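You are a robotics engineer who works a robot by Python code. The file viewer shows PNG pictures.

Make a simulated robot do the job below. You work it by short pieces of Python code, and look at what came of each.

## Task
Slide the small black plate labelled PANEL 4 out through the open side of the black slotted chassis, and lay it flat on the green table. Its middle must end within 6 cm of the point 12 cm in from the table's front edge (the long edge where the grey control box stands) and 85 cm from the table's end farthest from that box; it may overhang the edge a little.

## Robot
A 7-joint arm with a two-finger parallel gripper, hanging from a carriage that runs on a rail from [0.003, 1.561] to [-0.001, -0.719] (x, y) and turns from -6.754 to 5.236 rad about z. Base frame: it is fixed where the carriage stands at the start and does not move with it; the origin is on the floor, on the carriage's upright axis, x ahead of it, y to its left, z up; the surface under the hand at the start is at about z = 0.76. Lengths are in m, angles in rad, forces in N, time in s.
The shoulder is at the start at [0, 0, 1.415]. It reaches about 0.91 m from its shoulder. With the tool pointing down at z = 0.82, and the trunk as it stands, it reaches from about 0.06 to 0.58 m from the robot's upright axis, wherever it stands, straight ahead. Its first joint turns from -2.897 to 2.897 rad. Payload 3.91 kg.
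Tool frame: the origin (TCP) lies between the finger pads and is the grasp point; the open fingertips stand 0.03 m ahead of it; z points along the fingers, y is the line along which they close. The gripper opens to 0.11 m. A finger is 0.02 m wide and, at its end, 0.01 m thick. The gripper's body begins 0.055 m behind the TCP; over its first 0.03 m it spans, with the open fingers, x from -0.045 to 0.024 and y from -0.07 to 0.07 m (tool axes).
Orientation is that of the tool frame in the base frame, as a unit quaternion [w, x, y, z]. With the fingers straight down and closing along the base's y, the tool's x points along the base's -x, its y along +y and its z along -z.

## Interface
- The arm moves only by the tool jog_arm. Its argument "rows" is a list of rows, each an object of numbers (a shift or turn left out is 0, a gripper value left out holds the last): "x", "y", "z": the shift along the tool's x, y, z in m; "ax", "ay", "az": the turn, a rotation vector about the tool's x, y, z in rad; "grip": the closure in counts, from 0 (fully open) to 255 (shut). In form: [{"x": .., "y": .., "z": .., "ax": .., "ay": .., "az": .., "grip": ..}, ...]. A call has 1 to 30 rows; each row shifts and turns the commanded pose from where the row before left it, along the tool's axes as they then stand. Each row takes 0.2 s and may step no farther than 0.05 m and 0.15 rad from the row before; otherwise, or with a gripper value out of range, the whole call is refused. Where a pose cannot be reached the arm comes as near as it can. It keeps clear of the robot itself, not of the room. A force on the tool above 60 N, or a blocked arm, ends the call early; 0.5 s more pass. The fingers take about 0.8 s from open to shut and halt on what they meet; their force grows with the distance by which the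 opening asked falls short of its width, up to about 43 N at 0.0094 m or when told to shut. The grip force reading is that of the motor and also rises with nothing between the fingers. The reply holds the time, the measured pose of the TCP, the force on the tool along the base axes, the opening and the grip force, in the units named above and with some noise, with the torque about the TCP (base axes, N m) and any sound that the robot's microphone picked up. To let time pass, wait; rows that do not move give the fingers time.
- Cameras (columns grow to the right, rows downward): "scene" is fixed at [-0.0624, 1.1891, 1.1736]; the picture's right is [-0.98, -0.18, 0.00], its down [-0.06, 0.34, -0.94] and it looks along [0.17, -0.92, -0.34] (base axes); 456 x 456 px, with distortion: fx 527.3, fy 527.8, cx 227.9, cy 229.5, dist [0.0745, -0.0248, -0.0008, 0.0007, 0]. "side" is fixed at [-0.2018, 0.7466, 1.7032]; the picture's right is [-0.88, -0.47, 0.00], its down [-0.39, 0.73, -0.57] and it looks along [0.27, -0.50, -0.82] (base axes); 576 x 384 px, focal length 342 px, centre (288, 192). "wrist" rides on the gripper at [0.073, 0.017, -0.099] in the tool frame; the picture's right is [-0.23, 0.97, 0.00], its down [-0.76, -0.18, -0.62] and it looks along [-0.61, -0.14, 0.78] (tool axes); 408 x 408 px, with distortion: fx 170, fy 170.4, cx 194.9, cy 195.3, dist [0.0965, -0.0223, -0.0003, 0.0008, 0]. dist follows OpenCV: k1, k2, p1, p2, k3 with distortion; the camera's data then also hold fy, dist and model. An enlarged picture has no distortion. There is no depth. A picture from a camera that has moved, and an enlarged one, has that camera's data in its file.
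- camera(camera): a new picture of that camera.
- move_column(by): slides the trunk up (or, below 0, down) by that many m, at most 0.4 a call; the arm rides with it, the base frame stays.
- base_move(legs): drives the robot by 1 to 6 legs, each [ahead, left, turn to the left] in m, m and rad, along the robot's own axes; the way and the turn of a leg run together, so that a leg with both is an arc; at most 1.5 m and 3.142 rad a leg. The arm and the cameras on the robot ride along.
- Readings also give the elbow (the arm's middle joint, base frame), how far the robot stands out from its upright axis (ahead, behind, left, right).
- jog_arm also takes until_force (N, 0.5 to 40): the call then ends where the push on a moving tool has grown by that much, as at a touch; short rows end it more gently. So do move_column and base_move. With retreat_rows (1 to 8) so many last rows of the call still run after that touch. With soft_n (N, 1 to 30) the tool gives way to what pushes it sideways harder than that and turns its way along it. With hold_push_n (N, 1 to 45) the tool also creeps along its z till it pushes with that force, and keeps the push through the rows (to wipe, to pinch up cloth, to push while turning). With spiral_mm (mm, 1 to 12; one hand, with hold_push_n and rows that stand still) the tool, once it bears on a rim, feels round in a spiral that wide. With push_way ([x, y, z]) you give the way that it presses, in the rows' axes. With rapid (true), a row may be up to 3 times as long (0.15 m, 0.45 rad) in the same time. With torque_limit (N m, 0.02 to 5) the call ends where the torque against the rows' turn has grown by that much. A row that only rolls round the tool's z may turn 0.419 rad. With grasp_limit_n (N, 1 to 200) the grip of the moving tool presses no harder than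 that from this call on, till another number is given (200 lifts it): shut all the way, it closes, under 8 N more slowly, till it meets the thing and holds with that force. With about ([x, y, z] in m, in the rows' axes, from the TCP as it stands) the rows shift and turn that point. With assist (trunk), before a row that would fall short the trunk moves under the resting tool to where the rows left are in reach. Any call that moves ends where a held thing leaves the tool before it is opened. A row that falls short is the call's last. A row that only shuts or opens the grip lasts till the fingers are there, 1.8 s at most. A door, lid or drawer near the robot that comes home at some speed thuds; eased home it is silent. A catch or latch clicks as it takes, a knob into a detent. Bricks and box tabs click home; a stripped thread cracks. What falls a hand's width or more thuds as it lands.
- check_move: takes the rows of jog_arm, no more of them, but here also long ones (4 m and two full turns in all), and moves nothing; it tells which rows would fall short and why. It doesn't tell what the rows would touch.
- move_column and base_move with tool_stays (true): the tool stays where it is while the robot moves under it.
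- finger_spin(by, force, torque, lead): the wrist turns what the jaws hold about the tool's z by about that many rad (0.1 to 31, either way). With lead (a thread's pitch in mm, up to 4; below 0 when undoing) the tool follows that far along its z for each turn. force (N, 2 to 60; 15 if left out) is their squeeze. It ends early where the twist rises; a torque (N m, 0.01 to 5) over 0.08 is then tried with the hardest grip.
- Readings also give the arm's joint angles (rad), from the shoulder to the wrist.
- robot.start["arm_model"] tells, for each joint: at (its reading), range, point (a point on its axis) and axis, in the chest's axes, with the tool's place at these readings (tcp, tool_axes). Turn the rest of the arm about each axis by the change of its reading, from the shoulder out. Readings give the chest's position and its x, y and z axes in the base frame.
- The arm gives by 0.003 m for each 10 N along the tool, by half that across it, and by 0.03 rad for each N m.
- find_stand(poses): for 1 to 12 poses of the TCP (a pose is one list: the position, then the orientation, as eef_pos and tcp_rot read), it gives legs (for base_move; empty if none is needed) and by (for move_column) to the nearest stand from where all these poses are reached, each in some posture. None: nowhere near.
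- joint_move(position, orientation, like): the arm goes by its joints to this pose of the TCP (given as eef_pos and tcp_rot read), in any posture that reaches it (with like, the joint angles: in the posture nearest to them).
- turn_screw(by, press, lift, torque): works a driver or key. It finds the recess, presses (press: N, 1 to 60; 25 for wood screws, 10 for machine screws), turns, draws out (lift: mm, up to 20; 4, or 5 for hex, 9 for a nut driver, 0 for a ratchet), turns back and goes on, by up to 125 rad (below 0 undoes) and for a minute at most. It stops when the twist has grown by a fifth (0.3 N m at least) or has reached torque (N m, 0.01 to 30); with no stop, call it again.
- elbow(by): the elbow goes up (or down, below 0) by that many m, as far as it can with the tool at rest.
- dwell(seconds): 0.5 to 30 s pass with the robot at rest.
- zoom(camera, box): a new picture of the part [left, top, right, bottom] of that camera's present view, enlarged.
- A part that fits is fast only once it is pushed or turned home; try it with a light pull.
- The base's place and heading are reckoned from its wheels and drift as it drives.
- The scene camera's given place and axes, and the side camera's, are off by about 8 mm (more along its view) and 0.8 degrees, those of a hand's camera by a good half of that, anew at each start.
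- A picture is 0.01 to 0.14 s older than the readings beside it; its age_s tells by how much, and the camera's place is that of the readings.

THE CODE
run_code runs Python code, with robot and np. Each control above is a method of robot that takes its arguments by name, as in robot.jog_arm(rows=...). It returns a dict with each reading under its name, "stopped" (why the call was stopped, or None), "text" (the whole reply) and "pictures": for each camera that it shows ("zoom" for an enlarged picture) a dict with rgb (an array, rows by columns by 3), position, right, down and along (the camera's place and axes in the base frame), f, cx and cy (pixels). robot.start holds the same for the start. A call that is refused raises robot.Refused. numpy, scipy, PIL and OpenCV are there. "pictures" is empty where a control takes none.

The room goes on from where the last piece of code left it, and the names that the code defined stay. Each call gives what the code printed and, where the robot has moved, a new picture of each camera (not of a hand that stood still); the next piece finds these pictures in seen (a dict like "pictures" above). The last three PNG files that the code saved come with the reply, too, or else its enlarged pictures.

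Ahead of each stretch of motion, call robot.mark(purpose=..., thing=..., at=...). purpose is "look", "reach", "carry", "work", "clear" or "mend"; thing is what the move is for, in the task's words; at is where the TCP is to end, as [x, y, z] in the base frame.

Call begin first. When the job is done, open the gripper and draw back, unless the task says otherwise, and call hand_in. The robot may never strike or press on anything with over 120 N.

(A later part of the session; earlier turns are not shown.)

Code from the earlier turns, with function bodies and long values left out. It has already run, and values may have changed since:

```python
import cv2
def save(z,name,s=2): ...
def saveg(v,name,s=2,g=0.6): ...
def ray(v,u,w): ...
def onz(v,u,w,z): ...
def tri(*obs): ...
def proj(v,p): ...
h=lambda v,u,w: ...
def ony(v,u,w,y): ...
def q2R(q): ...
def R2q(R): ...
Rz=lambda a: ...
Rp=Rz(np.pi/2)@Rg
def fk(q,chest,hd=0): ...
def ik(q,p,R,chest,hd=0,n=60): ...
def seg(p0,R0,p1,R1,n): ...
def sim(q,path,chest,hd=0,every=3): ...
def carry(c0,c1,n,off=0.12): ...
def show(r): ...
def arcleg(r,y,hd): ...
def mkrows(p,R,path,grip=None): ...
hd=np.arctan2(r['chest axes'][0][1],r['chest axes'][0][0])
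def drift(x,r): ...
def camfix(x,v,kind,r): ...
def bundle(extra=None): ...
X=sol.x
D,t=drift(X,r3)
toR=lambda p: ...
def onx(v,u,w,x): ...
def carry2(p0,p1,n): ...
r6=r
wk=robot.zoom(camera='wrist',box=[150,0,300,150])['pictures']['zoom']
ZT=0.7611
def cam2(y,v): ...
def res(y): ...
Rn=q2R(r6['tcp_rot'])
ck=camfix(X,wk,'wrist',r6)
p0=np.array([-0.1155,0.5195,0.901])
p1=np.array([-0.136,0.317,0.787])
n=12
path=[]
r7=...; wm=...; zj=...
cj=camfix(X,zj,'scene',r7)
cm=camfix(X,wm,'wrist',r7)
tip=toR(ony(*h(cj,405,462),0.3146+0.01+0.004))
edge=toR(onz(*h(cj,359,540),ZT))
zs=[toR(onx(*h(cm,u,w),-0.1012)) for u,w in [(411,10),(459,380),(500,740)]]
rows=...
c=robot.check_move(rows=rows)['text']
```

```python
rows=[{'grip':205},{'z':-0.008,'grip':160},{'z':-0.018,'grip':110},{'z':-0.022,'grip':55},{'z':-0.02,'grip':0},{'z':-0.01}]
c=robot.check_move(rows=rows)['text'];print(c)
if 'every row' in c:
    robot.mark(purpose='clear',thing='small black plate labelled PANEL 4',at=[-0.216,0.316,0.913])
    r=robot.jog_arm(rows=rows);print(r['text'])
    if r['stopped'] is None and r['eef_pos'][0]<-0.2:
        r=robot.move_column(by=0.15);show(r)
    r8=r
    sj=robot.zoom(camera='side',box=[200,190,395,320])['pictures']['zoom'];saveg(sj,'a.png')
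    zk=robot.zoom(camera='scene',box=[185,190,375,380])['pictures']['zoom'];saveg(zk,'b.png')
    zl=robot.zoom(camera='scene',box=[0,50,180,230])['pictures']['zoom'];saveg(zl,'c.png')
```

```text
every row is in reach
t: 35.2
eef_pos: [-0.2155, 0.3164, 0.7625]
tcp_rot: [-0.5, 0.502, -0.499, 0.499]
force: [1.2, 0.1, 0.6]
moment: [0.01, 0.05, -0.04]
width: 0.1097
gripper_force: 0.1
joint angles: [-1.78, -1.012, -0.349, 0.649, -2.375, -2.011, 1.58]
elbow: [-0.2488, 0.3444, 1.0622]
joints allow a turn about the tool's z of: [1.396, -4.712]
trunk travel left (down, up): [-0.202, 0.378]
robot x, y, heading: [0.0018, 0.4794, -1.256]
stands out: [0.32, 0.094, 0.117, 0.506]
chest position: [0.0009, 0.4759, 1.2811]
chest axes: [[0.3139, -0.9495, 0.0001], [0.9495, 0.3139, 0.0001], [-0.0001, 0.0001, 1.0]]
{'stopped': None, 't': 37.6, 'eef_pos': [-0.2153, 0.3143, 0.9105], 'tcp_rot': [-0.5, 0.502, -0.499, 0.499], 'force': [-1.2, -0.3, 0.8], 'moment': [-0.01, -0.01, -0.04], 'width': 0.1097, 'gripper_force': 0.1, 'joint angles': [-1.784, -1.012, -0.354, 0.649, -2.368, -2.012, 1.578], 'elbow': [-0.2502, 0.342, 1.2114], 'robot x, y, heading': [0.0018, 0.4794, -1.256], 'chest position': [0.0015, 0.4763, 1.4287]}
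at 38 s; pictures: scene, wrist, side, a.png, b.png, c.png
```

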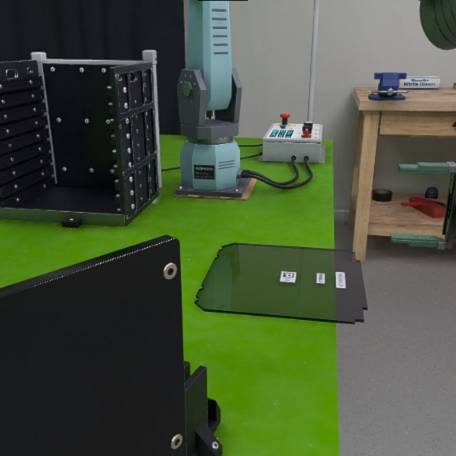

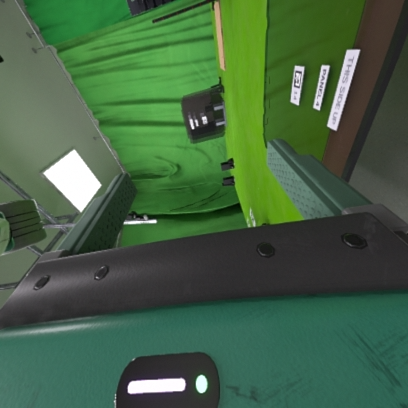

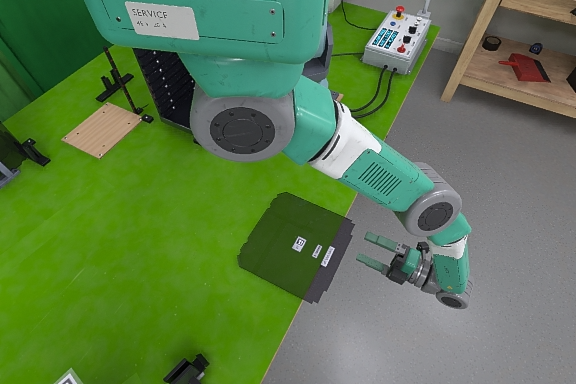

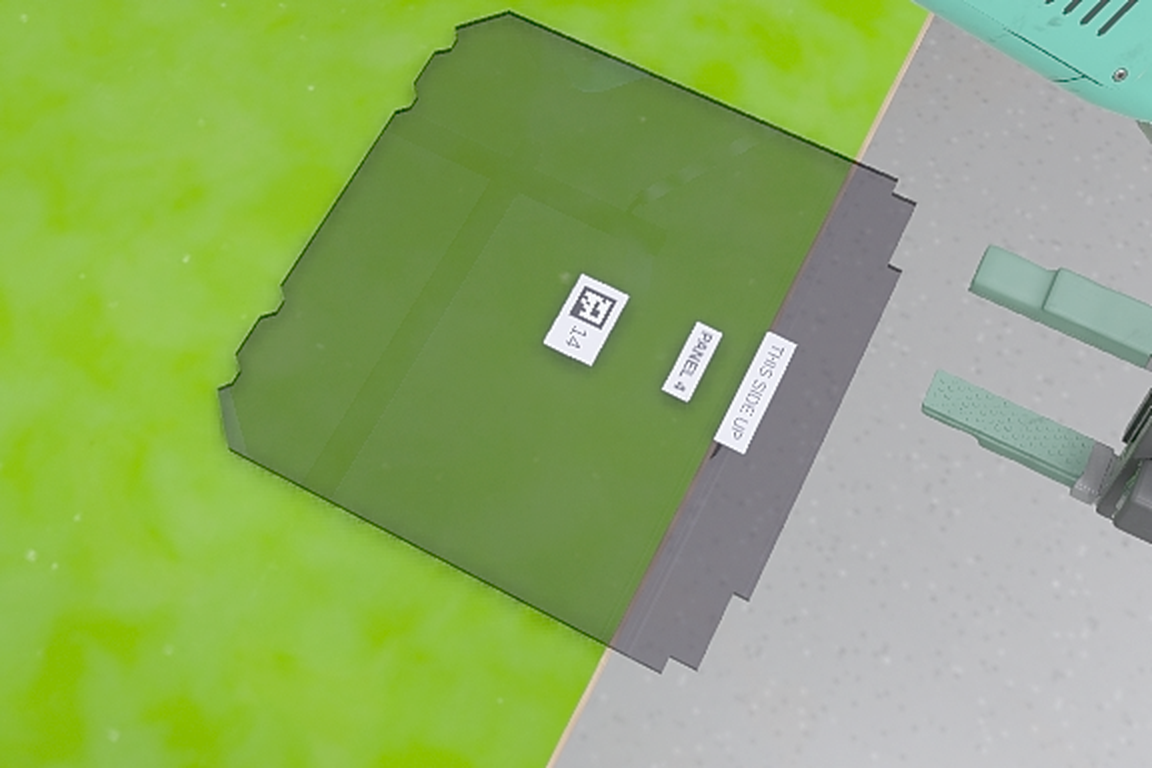

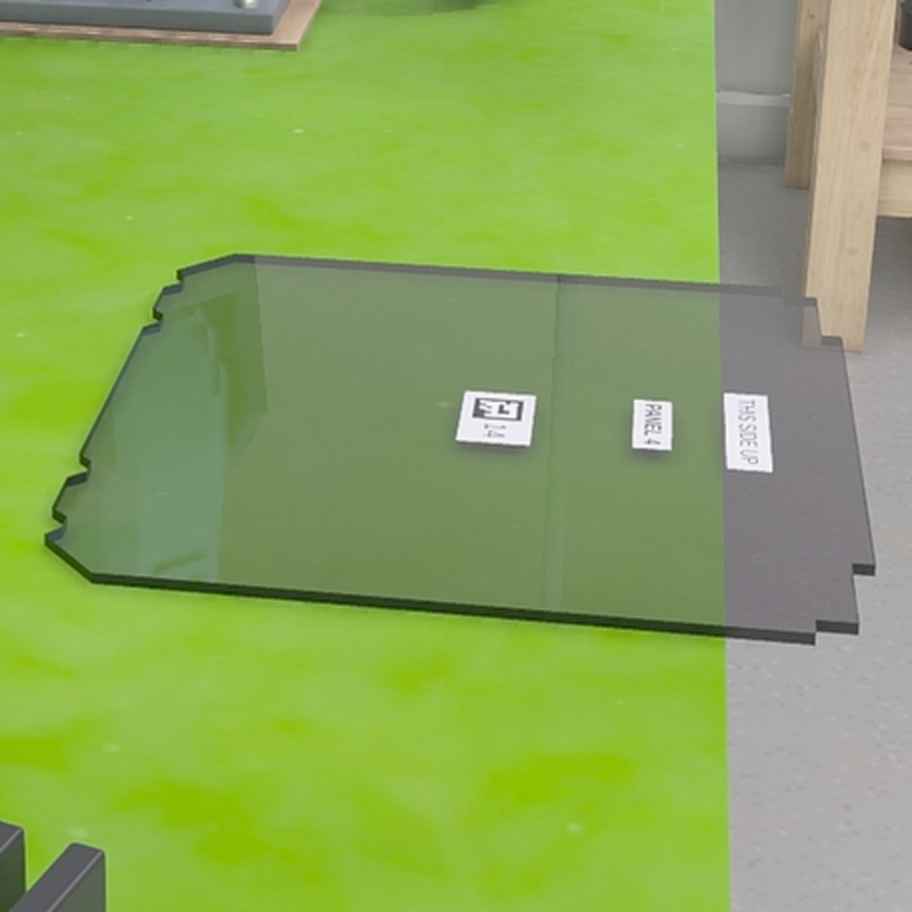

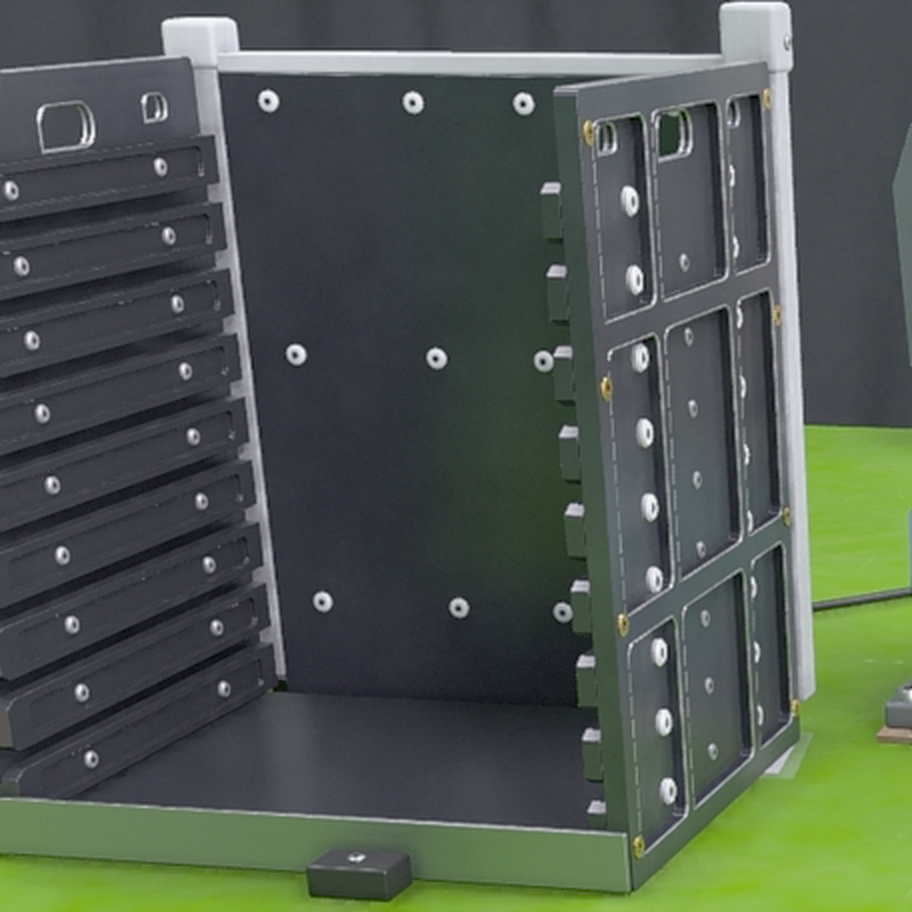

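```python
cj=camfix(X,sj,'side',r8)
pp=np.array([toR(onz(*h(cj,u,w),0.7657)) for u,w in [(509,13),(898,181),(902,271),(749,600),(661,672),(231,449),(281,287),(396,113)]])
mid=(pp.min(0)+pp.max(0))/2;ed=toR(onz(*h(cj,604,650),ZT));print(pp,mid,ed)
print('label heights',[tri(h(cj,*a),h(camfix(X,zk,'scene',r8),*b))[0] for a,b in [((583,274),(466,391)),((745,453),(773,471)),((231,449),(93,573)),((661,672),(816,633))]])
wo=robot.zoom(camera='wrist',box=[205,160,273,228])['pictures']['zoom'];saveg(wo,'a.png')
co=camfix(X,wo,'wrist',r8)
im=cv2.imread('a.png')
for x in np.arange(0.4,1.25,0.1):
    u=proj(co,D@np.array([x,1.167,ZT])+t)*2+.5;cv2.circle(im,(int(round(u[0])),int(round(u[1]))),2,(0,0,255),-1)
cv2.imwrite('a.png',im)
```

```text
[[ 0.1095  0.1668  0.7657]
 [-0.1259  0.1641  0.7657]
 [-0.1481  0.2132  0.7657]
 [-0.1499  0.4088  0.7657]
 [-0.128   0.4587  0.7657]
 [ 0.1064  0.461   0.7657]
 [ 0.1317  0.3741  0.7657]
 [ 0.1324  0.2545  0.7657]] [-0.0087  0.3125  0.7657] [-0.0997  0.4608  0.7611]
label heights [array([-0.003 ,  0.2971,  0.7649]), array([-0.118,  0.347,  0.765]), array([0.1068, 0.4646, 0.7647]), array([-0.1282,  0.463 ,  0.7653])]
at 38 s; pictures: a.png
```

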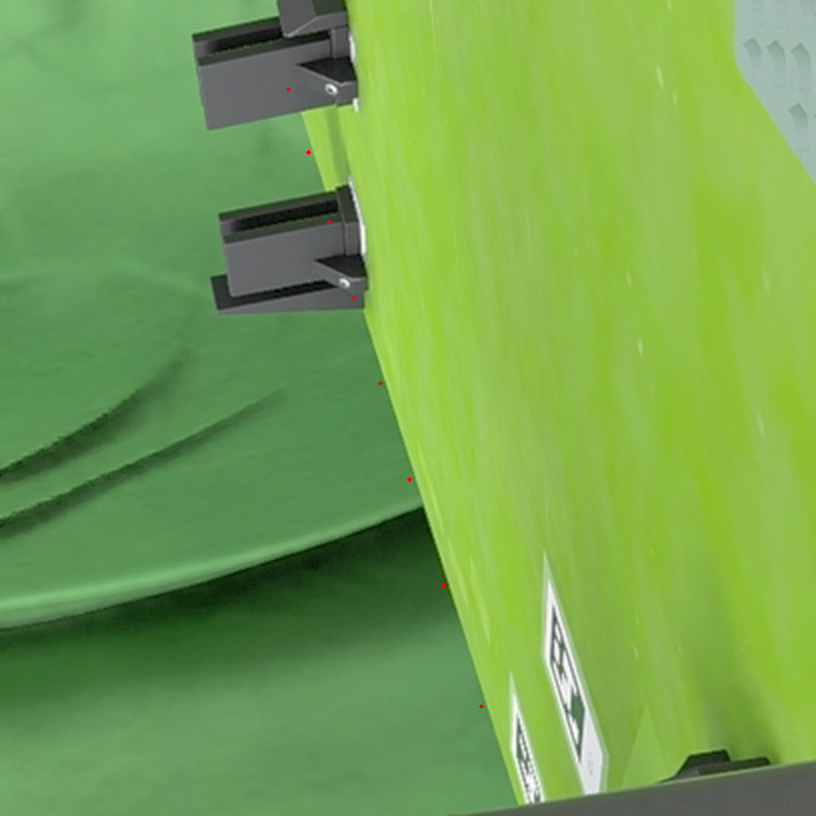

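Request:
hand_in()

```text
Handed in.
```

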